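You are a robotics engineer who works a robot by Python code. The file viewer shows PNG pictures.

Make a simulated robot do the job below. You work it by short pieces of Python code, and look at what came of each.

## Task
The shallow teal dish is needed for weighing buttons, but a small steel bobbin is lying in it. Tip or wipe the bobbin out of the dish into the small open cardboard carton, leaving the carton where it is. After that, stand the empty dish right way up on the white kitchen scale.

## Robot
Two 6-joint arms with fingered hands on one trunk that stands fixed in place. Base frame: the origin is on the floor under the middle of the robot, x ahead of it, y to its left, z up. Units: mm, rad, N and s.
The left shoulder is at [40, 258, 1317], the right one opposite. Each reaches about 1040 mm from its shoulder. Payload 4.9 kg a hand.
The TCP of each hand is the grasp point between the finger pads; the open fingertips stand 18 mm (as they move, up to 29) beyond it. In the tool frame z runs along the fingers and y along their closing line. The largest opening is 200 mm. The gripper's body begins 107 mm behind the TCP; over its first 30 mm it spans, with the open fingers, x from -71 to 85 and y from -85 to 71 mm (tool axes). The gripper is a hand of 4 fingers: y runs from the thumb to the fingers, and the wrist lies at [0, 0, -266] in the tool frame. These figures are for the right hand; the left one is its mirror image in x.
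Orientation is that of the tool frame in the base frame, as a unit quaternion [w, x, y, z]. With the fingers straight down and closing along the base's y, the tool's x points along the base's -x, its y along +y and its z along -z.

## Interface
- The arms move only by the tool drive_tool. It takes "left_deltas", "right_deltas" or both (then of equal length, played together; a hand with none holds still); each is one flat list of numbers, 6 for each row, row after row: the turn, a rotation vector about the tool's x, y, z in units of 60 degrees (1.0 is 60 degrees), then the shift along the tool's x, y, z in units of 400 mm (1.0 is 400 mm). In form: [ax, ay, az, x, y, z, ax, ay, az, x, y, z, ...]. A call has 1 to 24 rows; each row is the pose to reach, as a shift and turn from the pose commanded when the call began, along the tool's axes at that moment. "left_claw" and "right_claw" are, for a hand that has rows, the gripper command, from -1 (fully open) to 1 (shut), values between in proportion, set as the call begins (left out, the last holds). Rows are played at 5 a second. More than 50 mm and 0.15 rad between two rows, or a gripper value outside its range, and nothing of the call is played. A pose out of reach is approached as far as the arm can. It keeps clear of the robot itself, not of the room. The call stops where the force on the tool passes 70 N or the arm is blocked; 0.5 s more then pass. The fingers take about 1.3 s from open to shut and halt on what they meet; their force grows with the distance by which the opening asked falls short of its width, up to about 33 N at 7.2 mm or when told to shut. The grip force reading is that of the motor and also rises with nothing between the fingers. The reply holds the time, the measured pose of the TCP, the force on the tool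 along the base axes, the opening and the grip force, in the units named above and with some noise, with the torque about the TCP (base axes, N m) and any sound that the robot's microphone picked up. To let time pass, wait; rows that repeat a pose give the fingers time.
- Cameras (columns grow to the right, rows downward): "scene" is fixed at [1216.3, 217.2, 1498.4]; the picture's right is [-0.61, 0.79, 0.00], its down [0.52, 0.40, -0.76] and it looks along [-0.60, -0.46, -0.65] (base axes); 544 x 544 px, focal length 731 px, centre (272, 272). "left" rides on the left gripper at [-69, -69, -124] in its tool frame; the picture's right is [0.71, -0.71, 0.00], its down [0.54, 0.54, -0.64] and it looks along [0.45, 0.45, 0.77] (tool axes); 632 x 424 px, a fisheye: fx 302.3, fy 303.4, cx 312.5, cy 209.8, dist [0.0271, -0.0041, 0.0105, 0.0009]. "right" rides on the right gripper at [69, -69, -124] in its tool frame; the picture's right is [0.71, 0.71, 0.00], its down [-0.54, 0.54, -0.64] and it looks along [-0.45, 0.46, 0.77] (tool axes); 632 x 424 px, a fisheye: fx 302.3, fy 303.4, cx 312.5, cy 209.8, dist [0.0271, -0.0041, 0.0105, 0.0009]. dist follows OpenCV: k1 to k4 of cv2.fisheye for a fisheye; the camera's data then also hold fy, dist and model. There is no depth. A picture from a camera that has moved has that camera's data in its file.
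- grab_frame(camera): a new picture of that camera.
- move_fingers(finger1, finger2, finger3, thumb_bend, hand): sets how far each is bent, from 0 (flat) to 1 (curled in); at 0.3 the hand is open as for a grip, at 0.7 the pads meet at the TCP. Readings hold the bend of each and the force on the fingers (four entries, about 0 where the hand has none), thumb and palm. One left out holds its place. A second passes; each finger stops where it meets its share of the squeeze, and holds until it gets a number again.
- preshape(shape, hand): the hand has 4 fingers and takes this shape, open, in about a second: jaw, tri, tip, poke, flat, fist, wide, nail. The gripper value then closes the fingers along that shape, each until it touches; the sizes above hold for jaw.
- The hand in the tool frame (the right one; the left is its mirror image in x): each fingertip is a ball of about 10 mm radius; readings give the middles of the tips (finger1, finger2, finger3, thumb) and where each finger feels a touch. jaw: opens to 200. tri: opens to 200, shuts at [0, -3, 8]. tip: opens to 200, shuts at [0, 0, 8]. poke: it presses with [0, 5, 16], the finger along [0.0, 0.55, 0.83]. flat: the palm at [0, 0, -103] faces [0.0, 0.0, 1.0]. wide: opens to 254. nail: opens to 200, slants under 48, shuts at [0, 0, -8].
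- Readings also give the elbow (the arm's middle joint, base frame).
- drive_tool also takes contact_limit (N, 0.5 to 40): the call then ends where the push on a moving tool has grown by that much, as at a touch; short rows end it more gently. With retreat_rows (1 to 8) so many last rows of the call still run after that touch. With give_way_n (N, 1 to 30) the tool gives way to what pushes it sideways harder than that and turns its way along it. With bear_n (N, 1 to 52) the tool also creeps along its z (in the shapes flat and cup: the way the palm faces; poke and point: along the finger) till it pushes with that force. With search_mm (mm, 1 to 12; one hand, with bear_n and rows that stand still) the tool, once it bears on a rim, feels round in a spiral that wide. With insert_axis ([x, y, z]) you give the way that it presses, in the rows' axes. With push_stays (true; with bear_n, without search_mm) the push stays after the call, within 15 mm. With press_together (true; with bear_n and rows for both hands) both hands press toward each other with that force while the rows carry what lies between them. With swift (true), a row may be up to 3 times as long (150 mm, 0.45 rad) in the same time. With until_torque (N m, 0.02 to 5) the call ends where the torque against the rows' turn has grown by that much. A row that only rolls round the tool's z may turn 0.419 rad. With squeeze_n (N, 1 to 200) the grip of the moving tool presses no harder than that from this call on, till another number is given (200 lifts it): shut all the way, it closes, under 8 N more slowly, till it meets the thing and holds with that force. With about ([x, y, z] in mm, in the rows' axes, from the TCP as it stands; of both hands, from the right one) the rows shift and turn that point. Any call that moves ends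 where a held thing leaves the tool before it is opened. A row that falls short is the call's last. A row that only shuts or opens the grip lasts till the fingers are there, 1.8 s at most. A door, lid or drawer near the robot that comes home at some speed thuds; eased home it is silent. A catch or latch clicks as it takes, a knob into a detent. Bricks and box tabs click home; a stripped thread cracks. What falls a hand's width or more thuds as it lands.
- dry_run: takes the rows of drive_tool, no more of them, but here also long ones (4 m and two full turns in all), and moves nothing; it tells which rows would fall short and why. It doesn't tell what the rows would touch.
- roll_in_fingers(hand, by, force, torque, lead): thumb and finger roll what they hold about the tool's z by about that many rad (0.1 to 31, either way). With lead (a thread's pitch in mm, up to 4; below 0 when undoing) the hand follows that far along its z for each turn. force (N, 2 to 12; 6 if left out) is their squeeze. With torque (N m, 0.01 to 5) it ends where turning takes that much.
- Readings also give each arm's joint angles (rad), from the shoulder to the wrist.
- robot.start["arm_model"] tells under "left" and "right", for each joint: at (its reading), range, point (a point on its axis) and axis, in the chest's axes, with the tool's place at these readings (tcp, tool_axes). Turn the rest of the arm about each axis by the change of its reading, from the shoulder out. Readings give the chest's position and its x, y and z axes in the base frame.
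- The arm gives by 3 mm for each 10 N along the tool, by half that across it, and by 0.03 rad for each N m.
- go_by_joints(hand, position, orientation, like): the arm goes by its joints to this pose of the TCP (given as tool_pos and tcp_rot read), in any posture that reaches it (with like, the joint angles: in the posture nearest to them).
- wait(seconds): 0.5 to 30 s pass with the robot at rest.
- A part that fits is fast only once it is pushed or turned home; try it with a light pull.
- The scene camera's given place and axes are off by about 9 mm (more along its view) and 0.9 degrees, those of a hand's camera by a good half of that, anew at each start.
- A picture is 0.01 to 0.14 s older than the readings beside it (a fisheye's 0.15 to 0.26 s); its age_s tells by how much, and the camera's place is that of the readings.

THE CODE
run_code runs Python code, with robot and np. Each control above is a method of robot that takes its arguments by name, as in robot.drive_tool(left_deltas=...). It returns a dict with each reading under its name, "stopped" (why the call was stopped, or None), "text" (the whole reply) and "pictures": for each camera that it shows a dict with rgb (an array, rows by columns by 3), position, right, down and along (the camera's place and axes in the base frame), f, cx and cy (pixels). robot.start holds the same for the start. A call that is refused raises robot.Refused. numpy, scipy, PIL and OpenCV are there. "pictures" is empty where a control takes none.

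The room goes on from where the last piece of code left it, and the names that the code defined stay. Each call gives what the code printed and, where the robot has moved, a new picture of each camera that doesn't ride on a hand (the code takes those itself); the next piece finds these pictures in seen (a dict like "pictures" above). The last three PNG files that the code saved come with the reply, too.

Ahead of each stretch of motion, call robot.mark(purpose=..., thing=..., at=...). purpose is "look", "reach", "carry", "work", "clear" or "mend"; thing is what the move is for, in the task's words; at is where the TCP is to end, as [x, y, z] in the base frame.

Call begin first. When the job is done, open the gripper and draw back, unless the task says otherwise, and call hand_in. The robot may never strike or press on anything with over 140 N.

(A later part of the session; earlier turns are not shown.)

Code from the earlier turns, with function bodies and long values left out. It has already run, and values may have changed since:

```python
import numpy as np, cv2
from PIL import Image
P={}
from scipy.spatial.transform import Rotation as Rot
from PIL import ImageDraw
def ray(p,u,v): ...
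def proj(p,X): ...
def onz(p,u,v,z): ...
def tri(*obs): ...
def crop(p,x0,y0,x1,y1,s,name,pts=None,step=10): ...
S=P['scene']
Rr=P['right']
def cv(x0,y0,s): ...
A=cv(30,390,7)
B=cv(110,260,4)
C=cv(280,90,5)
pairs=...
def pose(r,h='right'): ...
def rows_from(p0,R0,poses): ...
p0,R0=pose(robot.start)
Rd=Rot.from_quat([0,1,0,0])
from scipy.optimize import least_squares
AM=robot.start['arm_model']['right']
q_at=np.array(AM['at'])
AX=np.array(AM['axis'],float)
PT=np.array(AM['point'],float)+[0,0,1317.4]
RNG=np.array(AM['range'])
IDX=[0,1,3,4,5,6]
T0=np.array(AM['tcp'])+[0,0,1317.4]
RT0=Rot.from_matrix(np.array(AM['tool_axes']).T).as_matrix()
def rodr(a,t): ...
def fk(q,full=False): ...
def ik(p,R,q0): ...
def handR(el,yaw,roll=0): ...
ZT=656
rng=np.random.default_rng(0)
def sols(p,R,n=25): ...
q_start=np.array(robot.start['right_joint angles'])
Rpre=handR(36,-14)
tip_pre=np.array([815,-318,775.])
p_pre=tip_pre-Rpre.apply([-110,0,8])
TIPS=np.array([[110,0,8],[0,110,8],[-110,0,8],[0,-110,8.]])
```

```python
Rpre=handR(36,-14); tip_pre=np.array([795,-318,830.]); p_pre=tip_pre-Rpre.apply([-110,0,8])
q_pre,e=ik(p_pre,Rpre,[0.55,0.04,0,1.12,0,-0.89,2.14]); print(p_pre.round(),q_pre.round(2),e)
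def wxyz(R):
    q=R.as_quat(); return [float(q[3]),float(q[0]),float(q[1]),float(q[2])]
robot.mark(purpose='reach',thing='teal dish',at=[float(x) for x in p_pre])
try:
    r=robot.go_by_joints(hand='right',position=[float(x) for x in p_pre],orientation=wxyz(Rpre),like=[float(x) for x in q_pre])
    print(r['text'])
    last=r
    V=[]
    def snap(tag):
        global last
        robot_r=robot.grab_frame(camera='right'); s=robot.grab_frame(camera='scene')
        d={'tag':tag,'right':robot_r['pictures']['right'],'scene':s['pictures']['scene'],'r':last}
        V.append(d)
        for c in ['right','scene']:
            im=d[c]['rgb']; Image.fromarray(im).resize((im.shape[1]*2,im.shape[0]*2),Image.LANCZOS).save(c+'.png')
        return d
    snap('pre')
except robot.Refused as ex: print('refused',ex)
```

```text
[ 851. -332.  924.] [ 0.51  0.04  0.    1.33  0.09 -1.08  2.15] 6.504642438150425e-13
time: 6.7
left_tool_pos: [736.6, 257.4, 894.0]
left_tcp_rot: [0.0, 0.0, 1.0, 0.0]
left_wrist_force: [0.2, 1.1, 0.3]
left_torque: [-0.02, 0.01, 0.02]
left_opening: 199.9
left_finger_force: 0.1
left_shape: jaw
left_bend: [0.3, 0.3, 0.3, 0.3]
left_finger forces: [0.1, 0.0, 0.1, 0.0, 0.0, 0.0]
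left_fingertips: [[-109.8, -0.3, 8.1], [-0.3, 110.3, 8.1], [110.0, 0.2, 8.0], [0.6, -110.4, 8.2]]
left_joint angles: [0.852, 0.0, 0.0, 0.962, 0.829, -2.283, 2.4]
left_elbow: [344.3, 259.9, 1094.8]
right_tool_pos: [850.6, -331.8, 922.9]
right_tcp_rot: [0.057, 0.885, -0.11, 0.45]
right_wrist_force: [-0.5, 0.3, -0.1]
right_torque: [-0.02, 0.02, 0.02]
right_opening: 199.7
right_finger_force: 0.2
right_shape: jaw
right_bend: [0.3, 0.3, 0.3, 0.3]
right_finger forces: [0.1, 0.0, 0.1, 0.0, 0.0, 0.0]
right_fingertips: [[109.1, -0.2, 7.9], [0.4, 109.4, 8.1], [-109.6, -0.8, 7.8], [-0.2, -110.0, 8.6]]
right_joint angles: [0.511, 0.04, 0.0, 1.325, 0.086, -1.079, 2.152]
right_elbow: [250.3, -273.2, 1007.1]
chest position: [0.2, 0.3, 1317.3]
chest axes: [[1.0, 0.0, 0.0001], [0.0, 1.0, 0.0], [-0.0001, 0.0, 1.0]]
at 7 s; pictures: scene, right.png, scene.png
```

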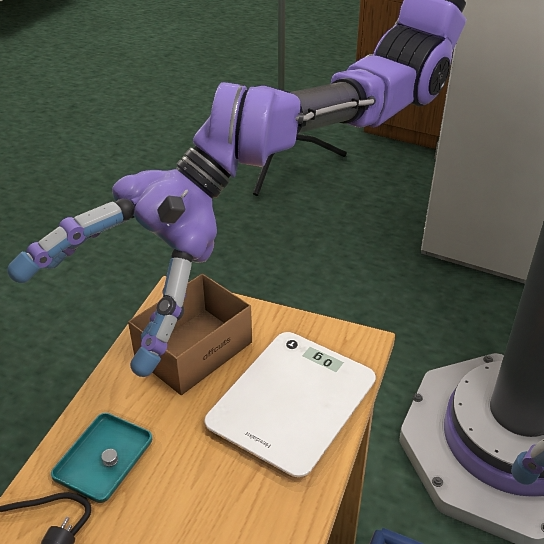

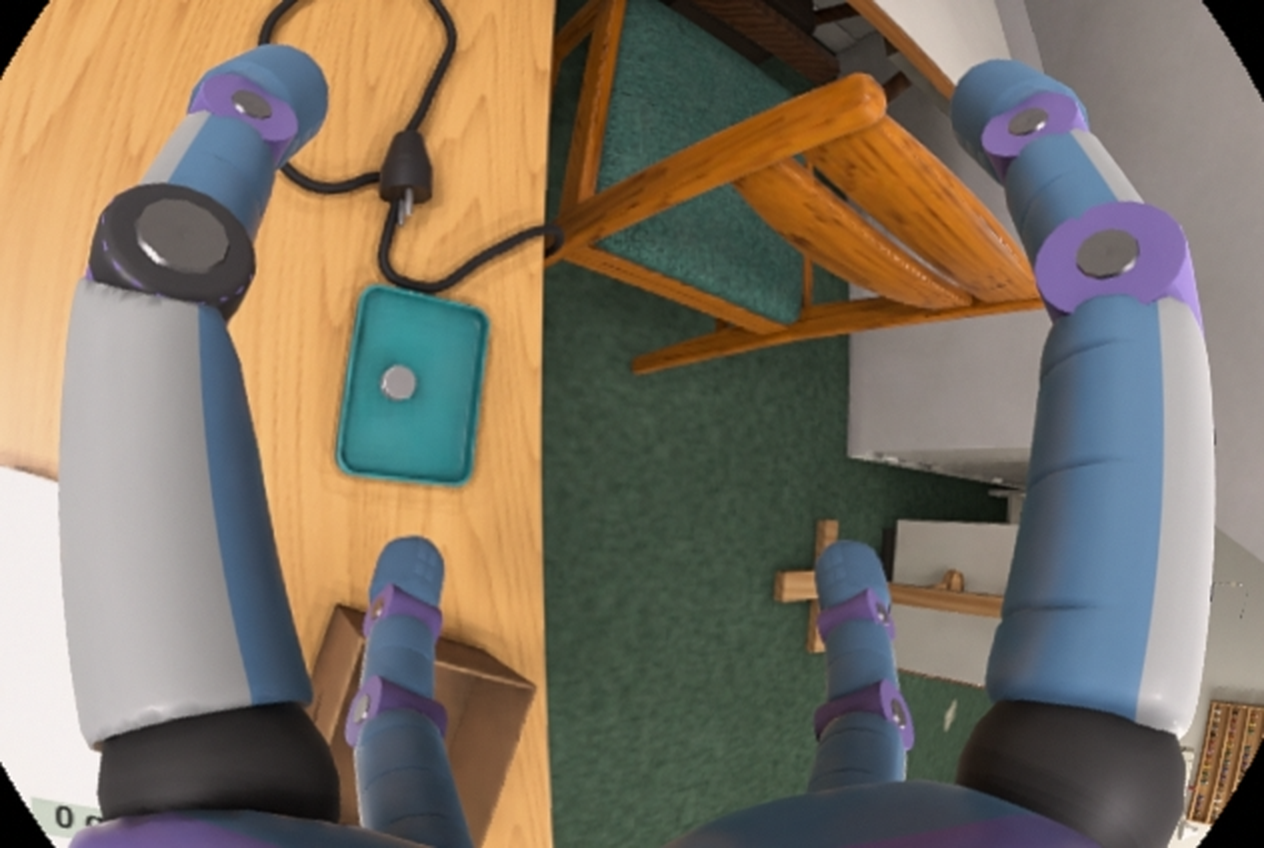

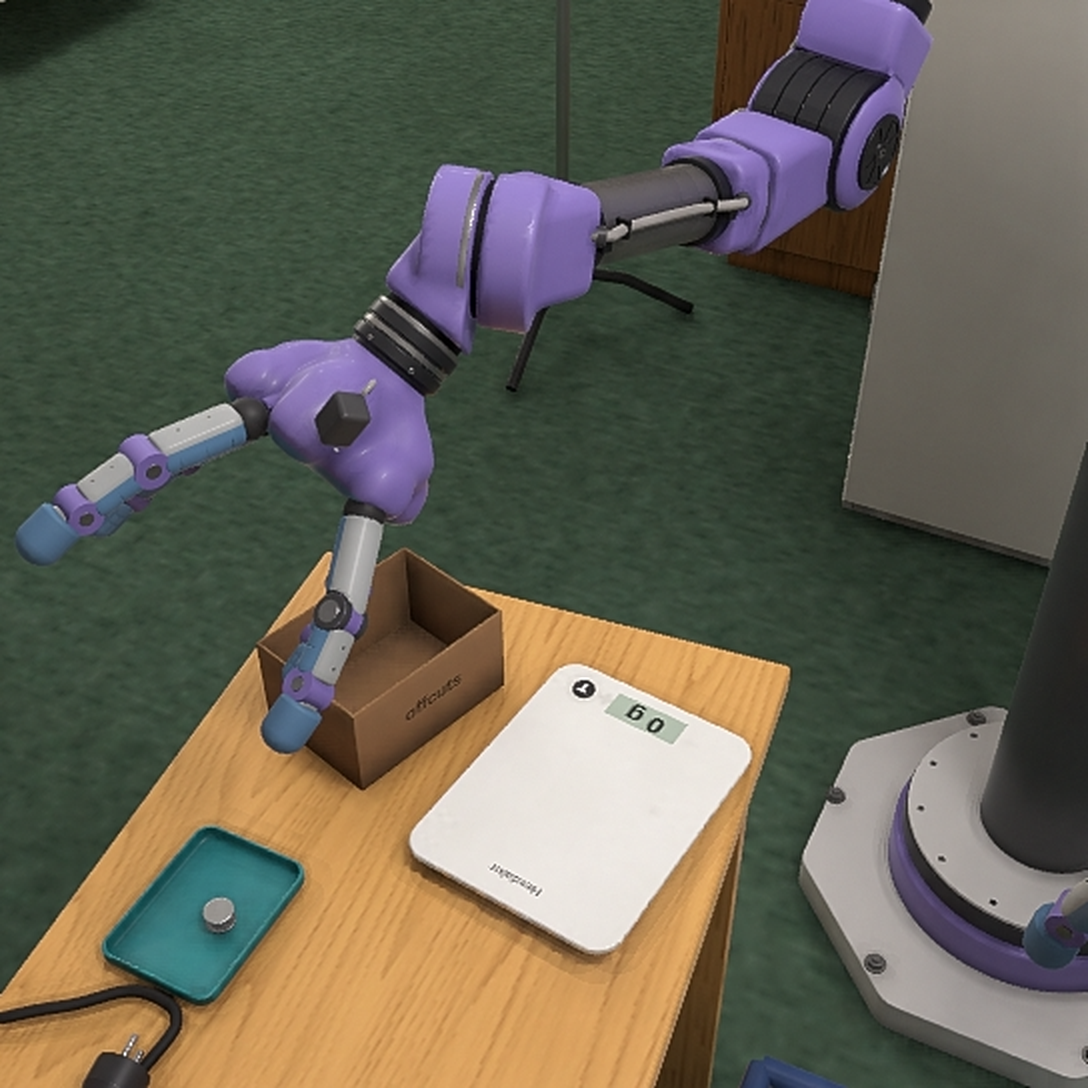

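```python
R1=V[0]['right'];S1=V[0]['scene']
p1,Rh1=pose(last)
tp=[proj(R1,p1+Rh1.apply(t)) for t in last['right_fingertips']]
crop(R1,150,60,290,260,6,'a.png',pts=[proj(R1,[893.8,-318.2,671.8])])
crop(R1,140,250,300,424,6,'b.png',pts=tp+[proj(R1,x) for x in [(750.5,-320.8,736.5),(739.2,-429.8,735),(739.4,-429.2,655.5)]])
crop(S1,0,160,240,400,5,'c.png',pts=[proj(S1,p1+Rh1.apply(t)) for t in last['right_fingertips']]+[proj(S1,p1+Rh1.apply([69,-69,-124]))],step=20)
print('chair top',tri((R1,432,48),(Rr,228,368)))
print('chair foot',tri((R1,318,184),(Rr,175,160)))
```

```text
chair top (array([1155.9, -509. ,  867.8]), [10.3, 10.3])
chair foot (array([1223.2, -924. ,   13.8]), [8.1, 8.1])
at 7 s; pictures: a.png, b.png, c.png
```

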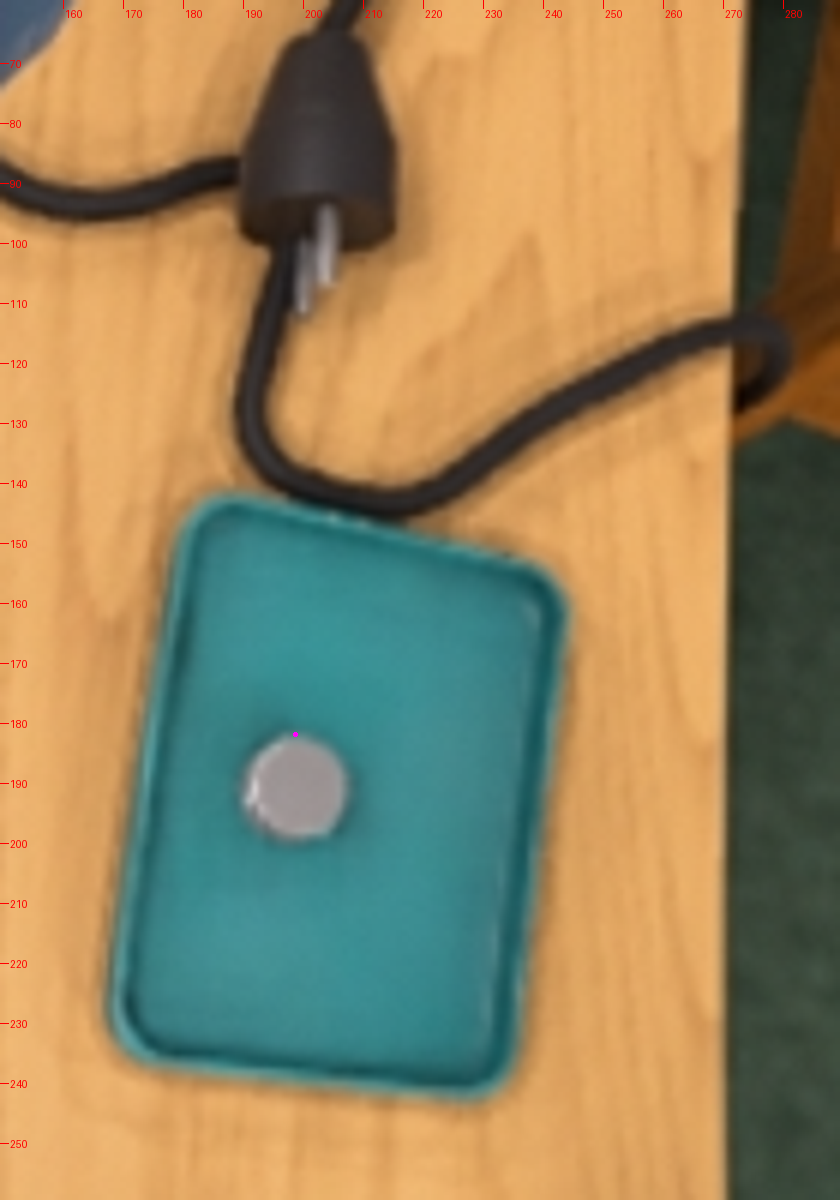

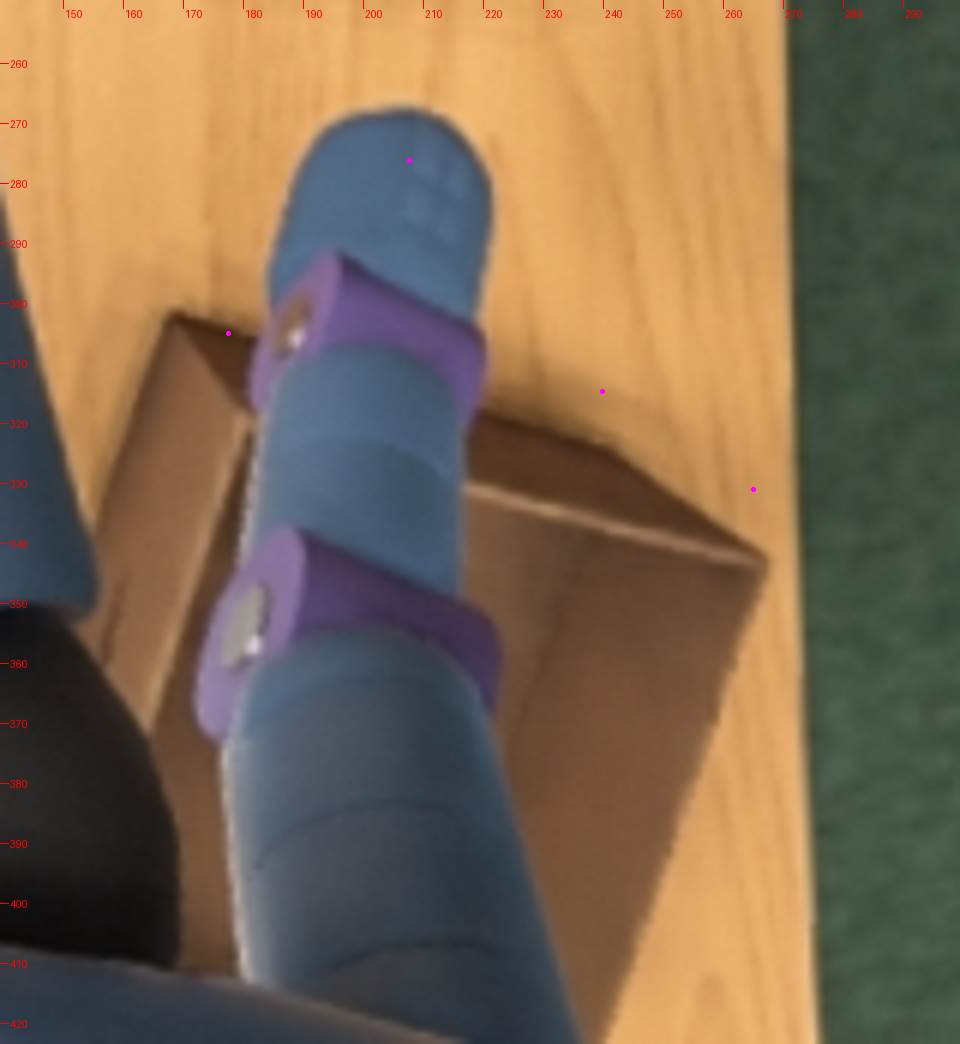

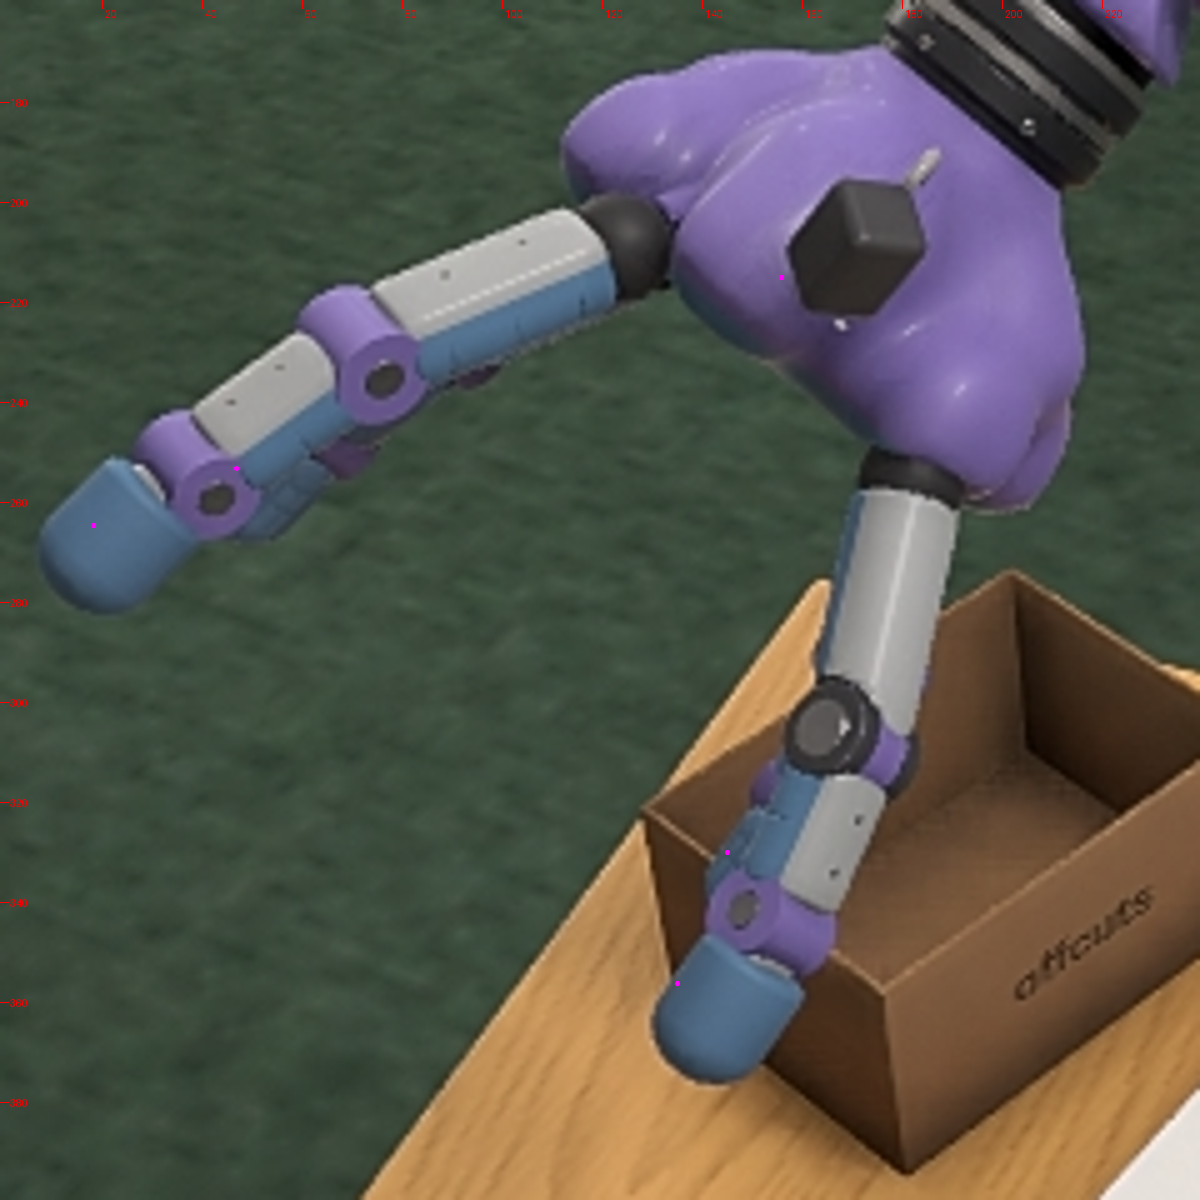

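```python
D=cv(150,60,6);E=cv(140,250,6);F=cv(0,160,5);G=cv(80,0,6)
def corr(p,x):
    M=np.column_stack([p['right'],p['down'],p['along']]); M2=M@Rot.from_rotvec(x[3:6]).as_matrix()
    q=dict(p); q['position']=p['position']+M@x[:3]; q['right'],q['down'],q['along']=M2.T; return q
obs={k:[('s',S,a,1.),('h',Rr,b,1.)] for k,(a,b) in pairs.items() if k not in('d1','d2','d3','d4')}
obs['bobbin'].append(('h',R1,D(297,787),0.7))
obs['c_left'].append(('h',R1,E(768,562),0.7))
obs['cb_left'].append(('h',R1,E(612,450),1.))
obs['c_near'].append(('h',R1,E(243,412),1.5))
obs['cb_near']=[('s',S,B(286,539),1.),('h',R1,E(172,313),0.7)]
obs['zero'].append(('h',R1,(31.7,408.5),1.))
obs['pin1']=[('s',S,A(262,893),1.),('h',R1,D(326,285),1.)]
obs['pin2']=[('s',S,A(284,950),1.),('h',R1,D(302,310),1.)]
obs['d1']=[('s',S,A(513,162),1.5),('h',Rr,C(204,768),1.5),('h',R1,D(503,1088),1.5)]
obs['d2']=[('s',S,A(850,310),1.5),('h',Rr,C(380,796),1.5),('h',R1,D(124,1047),1.5)]
obs['d3']=[('s',S,A(508,768),1.5),('h',Rr,C(318,948),1.5),('h',R1,D(203,508),1.5)]
obs['d4']=[('s',S,A(153,593),1.5),('h',Rr,C(157,929),1.5),('h',R1,D(556,580),1.5)]
ft0=np.array(robot.start['right_fingertips']); ft1=np.array(last['right_fingertips'])
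W0=p0+R0.apply(ft0); W1=p1+Rh1.apply(ft1)
known=[('s',S,G(948,316),W0[0],1.),('s',S,G(738,590),W0[1],1.),('s',S,G(124,509),W0[2],1.),('s',S,G(386,252),W0[3],1.),
('s',S,F(104,549),W1[0],1.2),('s',S,F(713,1022),W1[3],1.2),
('h',R1,E(400,197),W1[2],2.),('h',Rr,C(715,975),W0[1],2.),('h',Rr,(140.5,45),W0[3],4.),('h',Rr,(498,52.5),W0[0],4.)]
def BA():
    keys=list(obs)
    X0=np.array([tri(*[(p,*uv) for _,p,uv,_ in obs[k]])[0] for k in keys])
    def f(x):
        c={'s':x[:6],'h':x[6:12]}; res=[x[:3]/7,x[3:6]/0.011,x[6:9]/4.5,x[9:12]/0.007]
        X=x[12:].reshape(-1,3); cache={}
        def cc(t,p):
            if id(p) not in cache: cache[id(p)]=corr(p,c[t])
            return cache[id(p)]
        for k,Xk in zip(keys,X):
            for t,p,uv,s in obs[k]: res.append((proj(cc(t,p),Xk)-uv)/s)
        for t,p,uv,Xk,s in known: res.append((proj(cc(t,p),Xk)-uv)/s)
        d=dict(zip(keys,X))
        res.append([(d[a][2]-d['cb_right'][2])/1.5 for a in ['cb_left','cb_near','tab1','tab2']])
        res.append([(d[a][2]-d['c_right'][2])/1. for a in ['c_left','c_near','c_far']])
        return np.concatenate(res)
    s=least_squares(f,np.r_[np.zeros(12),X0.ravel()],loss='soft_l1',x_scale=np.r_[[1,1,1,.002,.002,.002]*2,np.ones(X0.size)])
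    return s.x[:6],s.x[6:12],dict(zip(keys,s.x[12:].reshape(-1,3))),s
cs,ch,X,s=BA()
print(cs.round(4),ch.round(4),np.sqrt(np.mean(s.fun**2)))
for k in X: print(k,X[k].round(1))
for t,p,uv,Xk,sg in known: print(t,(proj(corr(p,cs if t=='s' else ch),Xk)-uv).round(1))
```

```text
[-8.13440e+00 -1.43160e+00  1.37233e+01  5.20000e-03  8.00000e-04
  3.40000e-03] [-2.6784e+00 -1.6488e+00  9.7785e+00  4.6000e-03  6.6000e-03 -8.0000e-03] 0.4976915348548152
tab1 [ 564.2 -538.9  658.7]
tab2 [ 442.6 -145.5  659.7]
c_far [ 587.4 -420.9  738.9]
c_right [ 597.9 -314.6  738.9]
c_near [ 744.1 -329.   738.7]
c_left [ 733.2 -435.3  738.7]
cb_right [ 598.  -314.1  659.6]
cb_left [ 733.9 -435.1  660. ]
button [ 578.4 -250.7  679.5]
zero [ 575.2 -186.4  679.6]
logo [ 748.3 -181.2  678.7]
bobbin [ 885.7 -324.7  674. ]
cb_near [ 743.5 -329.1  659.8]
pin1 [ 984.  -290.   686.4]
pin2 [ 984.2 -289.   669.3]
d1 [ 840.3 -389.   667.8]
d2 [ 824.8 -307.9  668.9]
d3 [ 934.8 -285.6  668.5]
d4 [ 951.1 -365.1  669.9]
s [-1.6  0.5]
s [-0.1 -0.5]
s [ 1.3 -0.7]
s [0.5 0.6]
s [0.5 1.2]
s [-2.1 -0.5]
h [-1.9 -0.2]
h [ 0.7 -1.3]
h [-4.7  4.4]
h [-0.1  2.8]
at 7 s; pictures: none, as the robot has not moved
```

```python
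ZT=659.6
def projN(p,X):
    d=np.asarray(X,float)-p['position']; c=np.stack([d@p['right'],d@p['down'],d@p['along']],-1)
    if p.get('model')=='fisheye':
        r=np.hypot(c[...,0],c[...,1]); t=np.arctan2(r,c[...,2]); k=p['dist']
        td=t*(1+k[0]*t**2+k[1]*t**4+k[2]*t**6+k[3]*t**8)
        return np.stack([p['cx']+p['f']*td*c[...,0]/r,p['cy']+p['fy']*td*c[...,1]/r],-1)
    return np.stack([p['cx']+p['f']*c[...,0]/c[...,2],p['cy']+p['f']*c[...,1]/c[...,2]],-1)
def ortho(p,z,xc,yc,half=90,s=4):
    # top view: up = +x, left = +y
    g=(np.arange(2*half*s)+.5)/s-half
    Xg=np.stack([xc-g[:,None]+0*g[None,:],yc-g[None,:]+0*g[:,None],np.full((len(g),len(g)),z)],-1)
    uv=projN(p,Xg).astype(np.float32)
    im=Image.fromarray(cv2.remap(p['rgb'],uv[...,0],uv[...,1],cv2.INTER_CUBIC)); d=ImageDraw.Draw(im)
    for x in range(int(xc-half)//20*20+20,int(xc+half),20):
        Y=(xc+half-x)*s; d.line([0,Y,8,Y],fill='red'); d.text((10,Y-5),str(x),fill='red')
    for y in range(int(yc-half)//20*20+20,int(yc+half),20):
        Xp=(yc+half-y)*s; d.line([Xp,0,Xp,8],fill='red'); d.text((Xp+2,8),str(y),fill='red')
    return im,(lambda P_:((yc+half-P_[1])*s,(xc+half-P_[0])*s))
def rrect(cx,cy,yaw,L,W,rc,z,n=8):
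    pts=[]
    for k,(sx,sy) in enumerate([(1,1),(-1,1),(-1,-1),(1,-1)]):
        for a in np.linspace(k*np.pi/2,(k+1)*np.pi/2,n): pts.append([sx*(L/2-rc)+rc*np.cos(a),sy*(W/2-rc)+rc*np.sin(a),0])
    return Rot.from_euler('z',yaw,degrees=True).apply(pts)+[cx,cy,z]
def teal_rect(p,z,xc,yc,half=100,s=4):
    im,_=ortho(p,z,xc,yc,half,s); a=np.array(im).astype(int)
    m=((a[...,1]-a[...,0]>12)&(a[...,2]-a[...,0]>8)&(a[...,1]>a[...,2]-14)).astype(np.uint8)
    n,lab,st,_=cv2.connectedComponentsWithStats(m); k=1+st[1:,4].argmax()
    yy,xx=np.nonzero(lab==k); P_=np.c_[xc+half-(yy+.5)/s,yc+half-(xx+.5)/s].astype(np.float32)
    (cx,cy),(w,h),ang=cv2.minAreaRect(P_)
    if h>w: w,h,ang=h,w,ang-90
    return np.round([cx,cy,(ang+90)%180-90,w,h],1)
def side(ims,name):
    W=sum(i.width for i in ims); o=Image.new('RGB',(W,max(i.height for i in ims))); x=0
    for i in ims: o.paste(i,(x,0)); x+=i.width
    o.save(name)
R1c=corr(R1,ch);Sc=corr(S,cs)
print(teal_rect(R1c,669.5,888,-337),teal_rect(Sc,669.5,888,-337))
side([ortho(R1c,669.5,888,-337)[0],ortho(Sc,669.5,888,-337)[0]],'a.png')
print('scale',[onz(Sc,*B(*c),679.3).round() for c in [(700,275),(1080,450),(775,885),(362,655),(410,675),(720,850)]])
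# finger joints in the tool frame (finger1, side faces 11 mm off its plane)
S1c=corr(S1,cs)
for nm,uv,off in [('j2',F(382,379),-12),('j3',F(215,499),-10),('j1',F(628,243),0),('tip',F(104,549),0)]:
    o,d=ray(S1c,*uv); o=Rh1.inv().apply(o-p1); d=Rh1.inv().apply(d); print(nm,(o+d*(off-o[1])/d[1]).round(1))
```

```text
[ 889.2 -336.1   11.   121.4   89.4] [ 889.1 -334.9   11.1  121.1   91.7]
scale [array([ 557., -279.,  679.]), array([ 545., -114.,  679.]), array([763., -95., 679.]), array([ 776., -261.,  679.]), array([ 772., -242.,  679.]), array([ 763., -116.,  679.])]
j2 [ 92.7 -12.  -54.9]
j3 [104.7 -10.  -15.5]
j1 [  54.2    0.  -106.4]
tip [110.4   0.    7.2]
at 7 s; pictures: a.png
```

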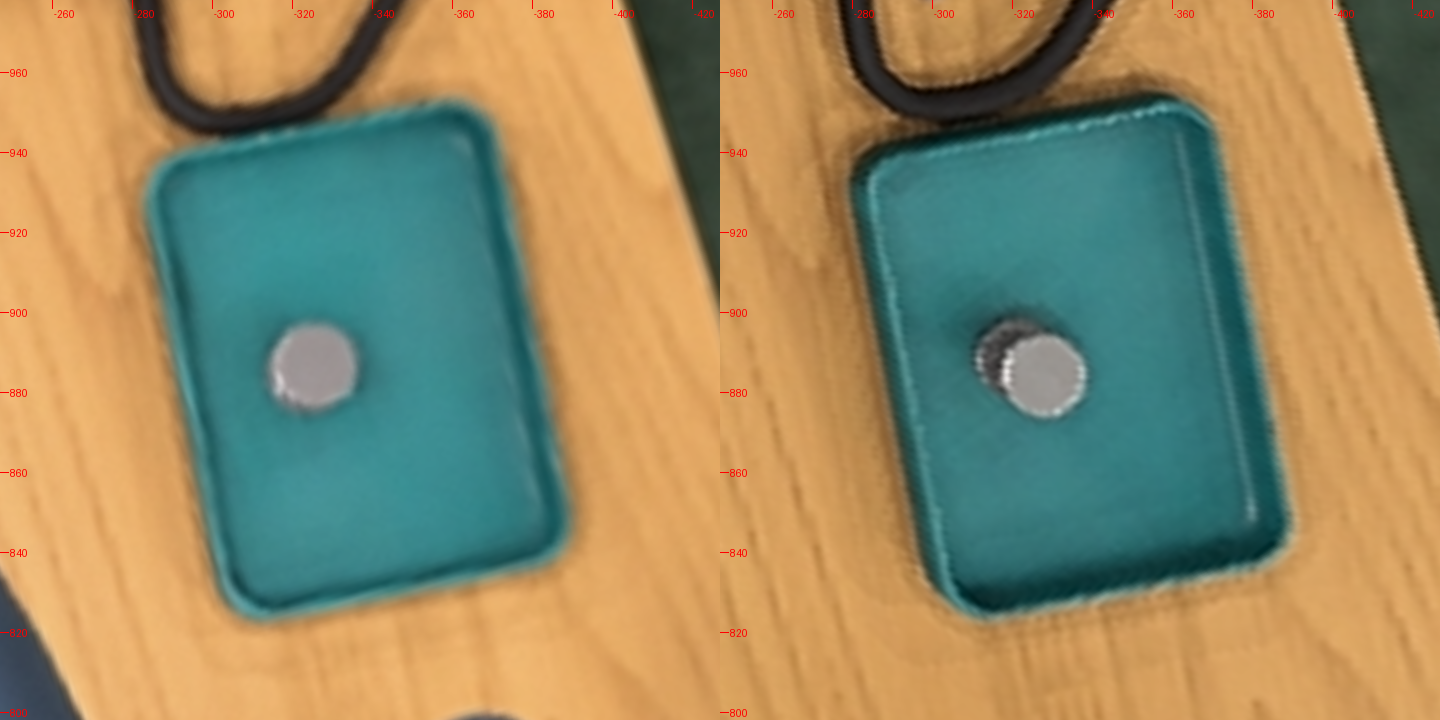

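```python
from scipy.spatial.transform import Slerp
cmd=[p_pre.copy(),Rpre]
def ease(n): 
    t=np.arange(1,n+1)/n; return 0.5-0.5*np.cos(np.pi*t)
def tip_pose(tip,R,loc): return (np.array(tip,float)-R.apply(loc),R)
def check(poses,q0=None,verbose=True):
    q=np.array(last['right_joint angles'] if q0 is None else q0); pp,RR=cmd if q0 is None else fk(q0); out=[]
    for p,R in poses:
        q,e=ik(p,R,q); out.append(q)
        if verbose: print(p.round(),'step',np.linalg.norm(p-pp).round(1),round((RR.inv()*R).magnitude(),3),'d',np.linalg.norm(p+R.apply([0,0,-265.7])-PT[1]).round(),q[IDX].round(2),round(e,1))
        pp,RR=p,R
    return out
def brief(r):
    print({k:r[k] for k in r if k.startswith('right_') or k in('time','stopped')})
    extra=[l for l in r['text'].split('\n') if not l.startswith(('left_','right_','chest','time'))]
    print(extra)
def drive(poses,**kw):
    global last,cmd
    r=robot.drive_tool(right_deltas=rows_from(cmd[0],cmd[1],poses),**kw); last=r
    cmd=list(pose(r)) if (r['stopped'] or 'bear_n' in kw) else [poses[-1][0].copy(),poses[-1][1]]
    brief(r); return r
def bez(P_,t):
    P_=[np.array(x,float) for x in P_]
    while len(P_)>1: P_=[a+(b-a)*t for a,b in zip(P_[:-1],P_[1:])]
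    return P_[0]
F3=np.array([-109.6,-0.5,8.])
tipA=np.array([855,-340,672.]); elA,yawA=31,-12
app=[tip_pose(bez([tip_pre,(850,-338,760),tipA+[0,0,12]],t),handR(36+(elA-36)*t,-14+(yawA+14)*t),F3) for t in ease(8)]
down=[tip_pose(tipA+[0,0,z],handR(elA,yawA),F3) for z in (8,5,2,0,-2,-4,-6)]
tipB=np.array([811,-255,672.])
drag=[tip_pose(tipA+(tipB-tipA)*t,handR(elA,yawA-9*t),F3) for t in ease(12)]
check(app+down+drag)
print(robot.dry_run(right_deltas=rows_from(*cmd,app+down[3:4]+drag))['text'])
```

```text
[ 855. -334.  918.] step 6.7 0.004 d 653.0 [ 0.51  0.05  1.3   0.08 -1.05  2.14] 0.0
[ 865. -337.  903.] step 18.2 0.01 d 668.0 [ 0.53  0.05  1.23  0.06 -0.97  2.13] 0.0
[ 878. -342.  881.] step 26.2 0.015 d 688.0 [ 0.56  0.06  1.12  0.02 -0.86  2.11] 0.0
[ 890. -346.  854.] step 29.6 0.018 d 710.0 [ 0.59  0.06  0.99 -0.04 -0.73  2.09] 0.0
[ 898. -349.  827.] step 28.6 0.018 d 729.0 [ 0.63  0.06  0.86 -0.11 -0.59  2.09] 0.0
[ 902. -350.  804.] step 23.9 0.015 d 744.0 [ 0.66  0.06  0.73 -0.19 -0.47  2.11] 0.0
[ 903. -351.  788.] step 15.9 0.01 d 753.0 [ 0.69  0.06  0.64 -0.27 -0.39  2.15] 0.0
[ 903. -351.  782.] step 5.6 0.004 d 756.0 [ 0.7   0.06  0.6  -0.31 -0.36  2.17] 0.0
[ 903. -351.  778.] step 4.0 0.0 d 758.0 [ 0.71  0.06  0.58 -0.34 -0.34  2.19] 0.0
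[ 903. -351.  775.] step 3.0 0.0 d 760.0 [ 0.72  0.06  0.56 -0.36 -0.33  2.21] 0.0
[ 903. -351.  772.] step 3.0 0.0 d 761.0 [ 0.73  0.06  0.53 -0.38 -0.31  2.23] 0.0
[ 903. -351.  770.] step 2.0 0.0 d 762.0 [ 0.73  0.06  0.52 -0.4  -0.3   2.24] 0.0
[ 903. -351.  768.] step 2.0 0.0 d 763.0 [ 0.74  0.06  0.5  -0.43 -0.29  2.26] 0.0
[ 903. -351.  766.] step 2.0 0.0 d 764.0 [ 0.75  0.06  0.48 -0.45 -0.28  2.27] 0.0
[ 903. -351.  764.] step 2.0 0.0 d 765.0 [ 0.75  0.06  0.46 -0.48 -0.27  2.3 ] 0.0
[ 903. -349.  770.] step 6.2 0.003 d 762.0 [ 0.73  0.06  0.53 -0.41 -0.31  2.25] 0.0
[ 900. -346.  770.] step 4.5 0.008 d 760.0 [ 0.71  0.05  0.55 -0.43 -0.33  2.28] 0.0
[ 897. -339.  770.] step 7.1 0.012 d 757.0 [ 0.69  0.04  0.59 -0.46 -0.36  2.32] 0.0
[ 892. -331.  770.] step 9.3 0.016 d 753.0 [ 0.67  0.02  0.63 -0.5  -0.4   2.38] 0.0
[ 886. -322.  770.] step 10.9 0.019 d 749.0 [ 0.64  0.01  0.68 -0.54 -0.44  2.44] 0.0
[ 880. -312.  770.] step 11.7 0.02 d 745.0 [ 0.62 -0.02  0.71 -0.58 -0.47  2.5 ] 0.0
[ 874. -302.  770.] step 11.7 0.02 d 742.0 [ 0.6  -0.04  0.75 -0.62 -0.51  2.55] 0.0
[ 869. -293.  770.] step 10.9 0.019 d 739.0 [ 0.58 -0.06  0.77 -0.66 -0.55  2.6 ] 0.0
[ 864. -285.  770.] step 9.4 0.016 d 737.0 [ 0.57 -0.07  0.79 -0.69 -0.57  2.64] 0.0
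[ 860. -278.  770.] step 7.2 0.012 d 735.0 [ 0.56 -0.09  0.81 -0.71 -0.59  2.67] 0.0
[ 858. -275.  770.] step 4.5 0.008 d 734.0 [ 0.55 -0.1   0.81 -0.73 -0.61  2.69] 0.0
[ 857. -273.  770.] step 1.5 0.003 d 734.0 [ 0.55 -0.1   0.82 -0.73 -0.61  2.69] 0.0
every row is in reach
right fingertips at the last pose, as now bent (base frame): [[916.0, -296.0, 859.0], [824.0, -377.0, 766.0], [811.0, -256.0, 673.0], [903.0, -173.0, 766.0]]
at 7 s; pictures: scene
```

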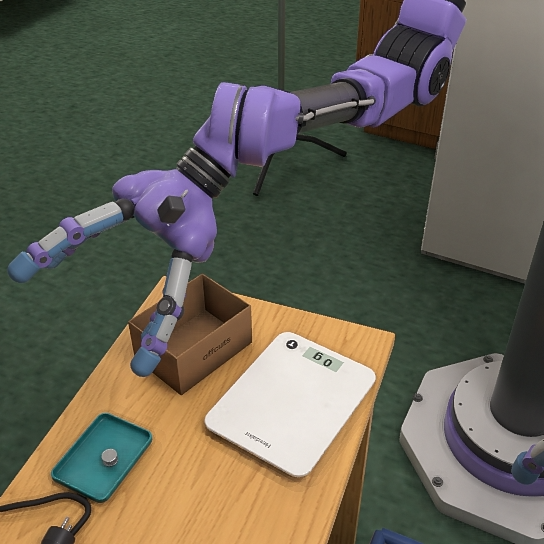

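```python
robot.mark(purpose='reach',thing='teal dish',at=[float(x) for x in down[3][0]])
drive(app)
d=snap('above')
R2=d['right'];S2=d['scene']
print(teal_rect(corr(R2,ch),669.5,888,-337))
crop(S2,0,330,220,544,5,'a.png',step=20)
```

```text
{'stopped': None, 'time': 8.7, 'right_tool_pos': [903.2, -349.9, 781.6], 'right_tcp_rot': [0.051, 0.867, -0.09, 0.487], 'right_wrist_force': [-0.2, -0.5, -0.5], 'right_torque': [0.0, -0.01, 0.02], 'right_opening': 199.7, 'right_finger_force': 0.0, 'right_shape': 'jaw', 'right_bend': [0.3, 0.3, 0.3, 0.3], 'right_finger forces': [0.0, 0.0, 0.0, 0.1, 0.0, 0.1], 'right_fingertips': [[109.1, -0.2, 7.9], [0.4, 109.4, 8.1], [-109.6, -0.8, 7.8], [-0.2, -110.0, 8.6]], 'right_joint angles': [0.703, 0.063, 0.0, 0.606, -0.288, -0.368, 2.155], 'right_elbow': [304.5, -279.3, 1052.4]}
["right joints allow a turn about the tool's z of: [0.873, -5.236]"]
[ 889.7 -337.1   10.8  120.    89.4]
at 9 s; pictures: scene, right.png, scene.png, a.png
```

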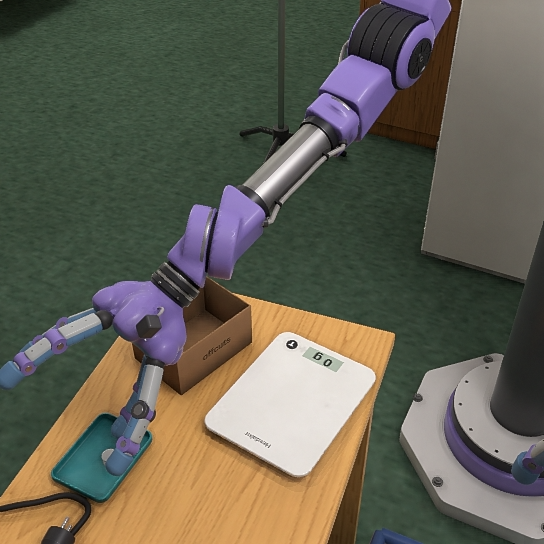

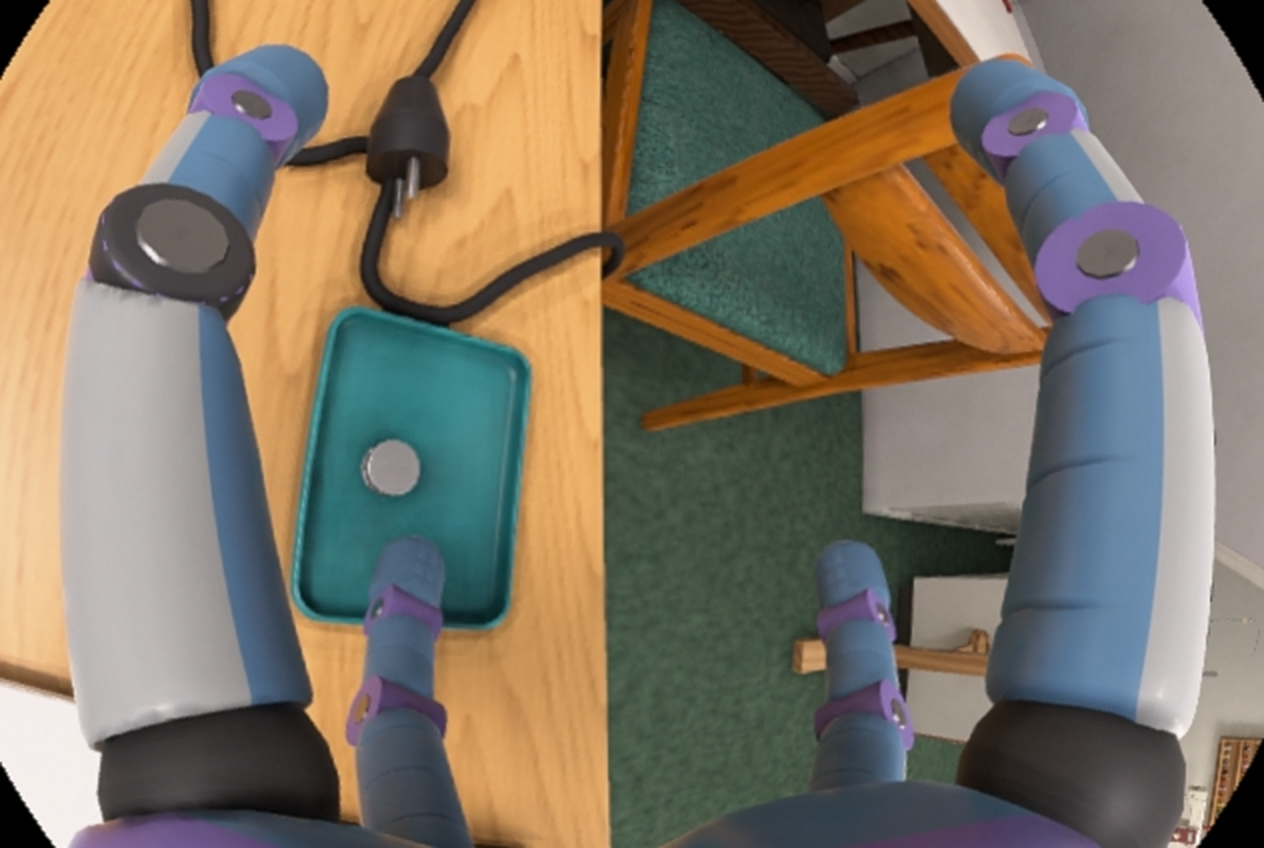

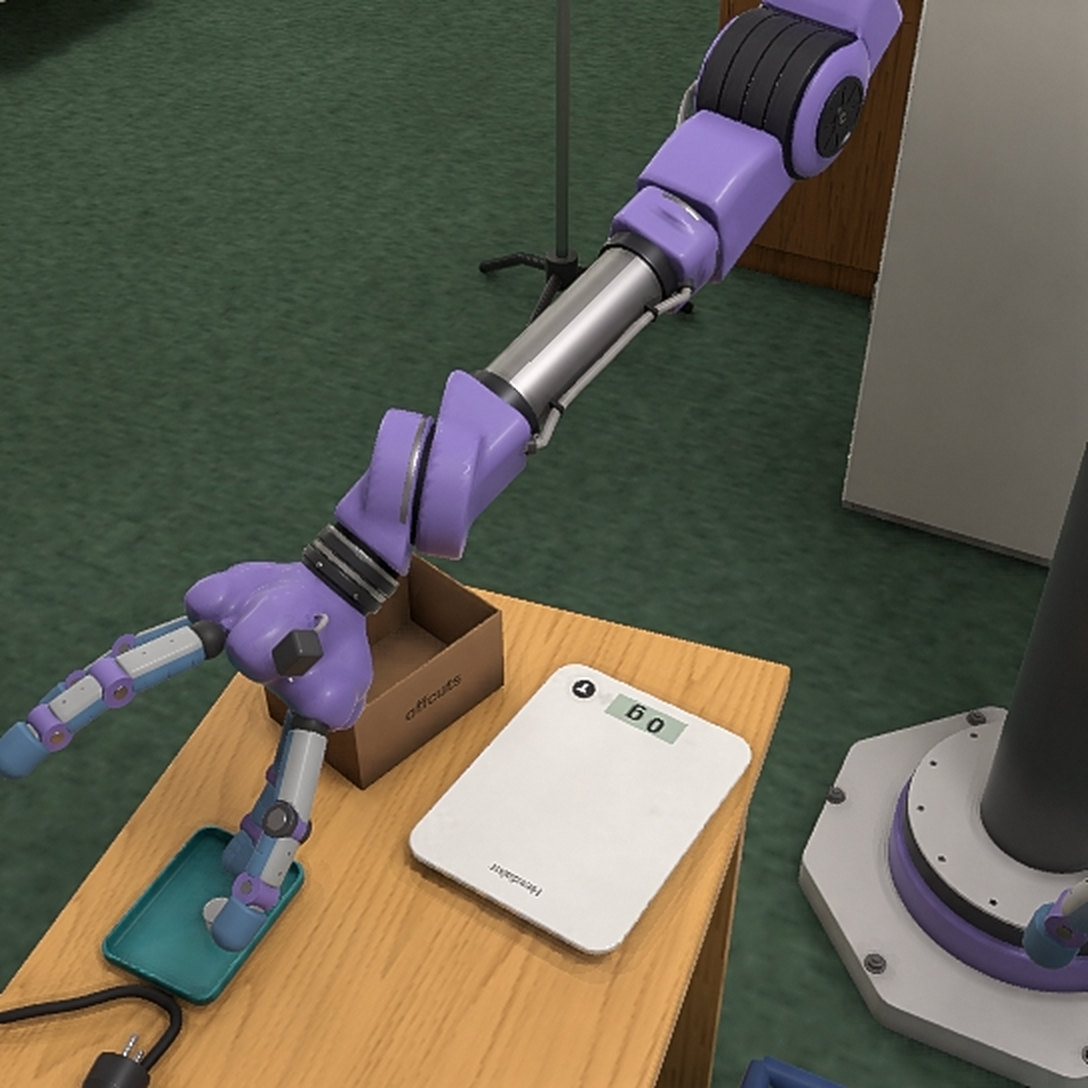

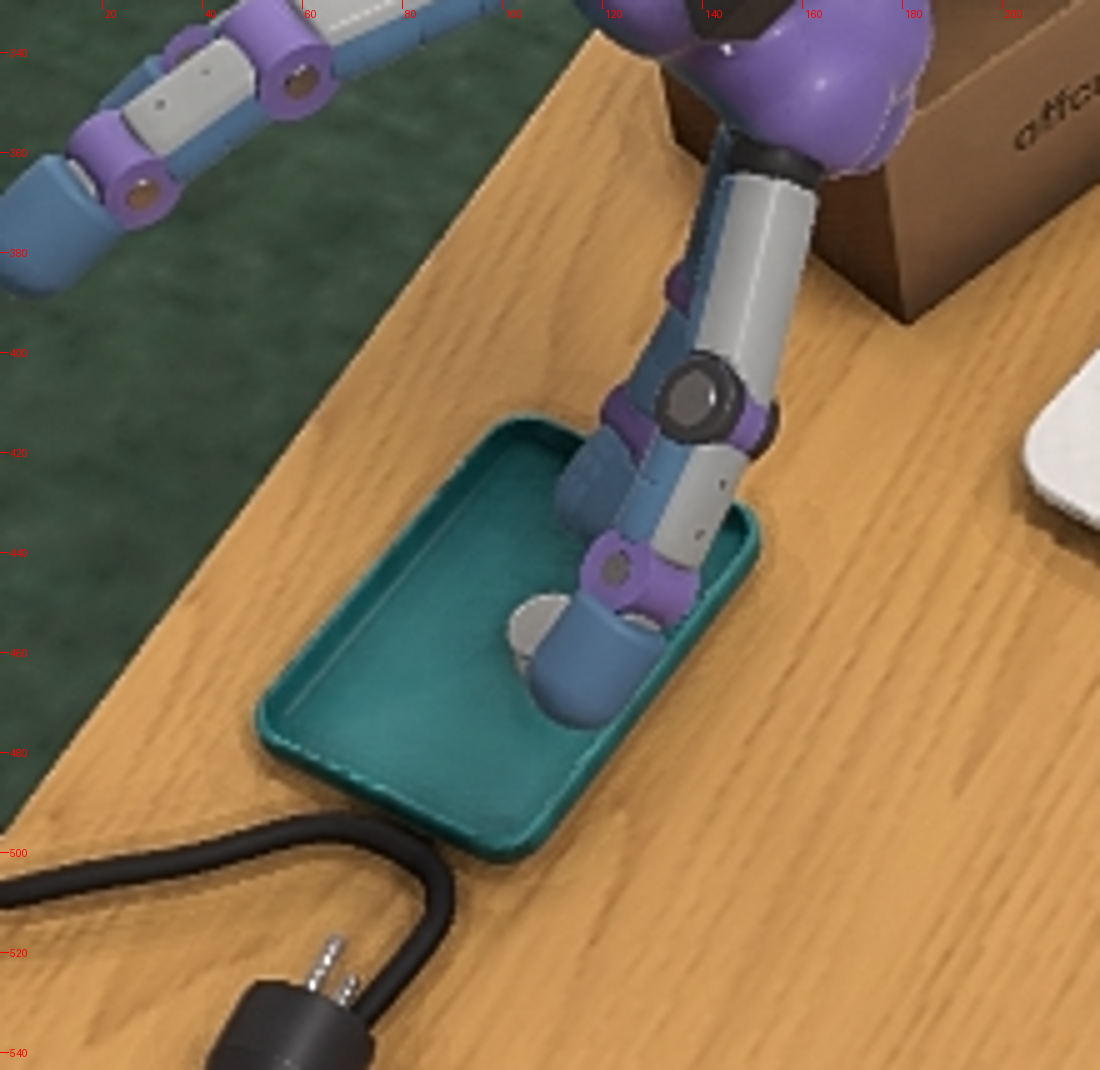

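```python
def tips(r=None):
    r=r or last; p,R=pose(r); return (p+R.apply(r['right_fingertips'])).round(1)
down=[tip_pose(tipA+[0,0,z],handR(elA,yawA),F3) for z in (8,5,3,1.5,0,-1.5,-3,-4.5,-6)]
drive(down,contact_limit=2.5)
print(tips())
```

```text
{'stopped': "stopped in row 6 (right hand): the force on the tool changed by as much as was asked; the commanded pose now lies on the row's line, as far along as the tool got", 'time': 10.4, 'right_tool_pos': [904.3, -349.5, 772.4], 'right_tcp_rot': [0.051, 0.867, -0.091, 0.486], 'right_wrist_force': [0.3, 0.0, 0.9], 'right_torque': [0.03, -0.01, 0.03], 'right_opening': 199.5, 'right_finger_force': 0.0, 'right_shape': 'jaw', 'right_bend': [0.3, 0.3, 0.3, 0.3], 'right_finger forces': [0.0, 0.0, 0.8, 0.0, 0.1, 0.0], 'right_fingertips': [[109.1, -0.2, 7.9], [0.4, 109.4, 8.1], [-109.6, -0.8, 7.8], [-0.2, -110.0, 8.6]], 'right_touch': [None, None, [-117.2, 0.2, 16.6], None], 'right_joint angles': [0.73, 0.063, 0.0, 0.536, -0.354, -0.325, 2.199], 'right_elbow': [310.9, -282.7, 1061.8]}
["right joints allow a turn about the tool's z of: [0.698, -5.236]", "stopped in row 6 (right hand): the force on the tool changed by as much as was asked; the commanded pose now lies on the row's line, as far along as the tool got"]
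[[ 966.6 -362.5  861.3]
 [ 888.5 -458.   768.5]
 [ 855.  -338.2  674.8]
 [ 934.2 -243.4  767.7]]
at 10 s; pictures: scene
```

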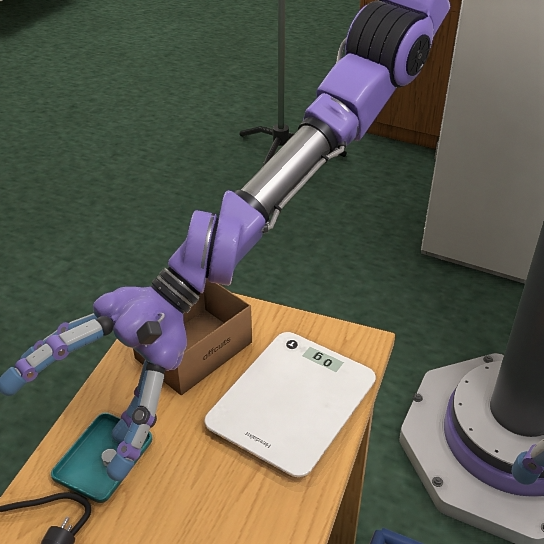

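```python
tA=cmd[0]+cmd[1].apply(F3); tB=np.array([812,-256,tA[2]])
drag=[tip_pose(tA,handR(elA,yawA),F3)]*2+[tip_pose(tA+(tB-tA)*t,handR(elA,yawA-9*t),F3) for t in ease(14)]
robot.mark(purpose='work',thing='teal dish',at=[float(x) for x in drag[-1][0]])
ax=[float(x) for x in cmd[1].inv().apply([0,0,-1])]
try:
    drive(drag,bear_n=3,insert_axis=ax)
    print(tips())
    d=snap('dragged')
    print(teal_rect(corr(d['right'],ch),671,845,-255))
except robot.Refused as ex: print('refused',ex)
```

```text
{'stopped': None, 'time': 14.1, 'right_tool_pos': [858.2, -276.0, 773.2], 'right_tcp_rot': [0.09, 0.855, -0.157, 0.487], 'right_wrist_force': [0.9, -0.4, 3.0], 'right_torque': [0.01, 0.04, 0.01], 'right_opening': 199.5, 'right_finger_force': 0.2, 'right_shape': 'jaw', 'right_bend': [0.3, 0.3, 0.3, 0.3], 'right_finger forces': [0.1, 0.0, 3.4, 0.0, 0.1, 0.0], 'right_fingertips': [[109.1, -0.2, 7.9], [0.4, 109.4, 8.1], [-109.5, -1.0, 7.5], [-0.2, -110.0, 8.6]], 'right_touch': [None, None, [-117.3, -3.1, 11.4], None], 'right_joint angles': [0.545, -0.096, 0.0, 0.834, -0.721, -0.611, 2.676], 'right_elbow': [259.1, -221.2, 1016.8]}
["right joints allow a turn about the tool's z of: [0.349, -5.585]"]
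[[ 916.6 -297.9  863. ]
 [ 826.  -380.8  769.5]
 [ 812.4 -257.6  675.2]
 [ 904.2 -175.8  768.5]]
[ 857.3 -288.2    3.5  118.7   90. ]
at 14 s; pictures: scene, right.png, scene.png
```

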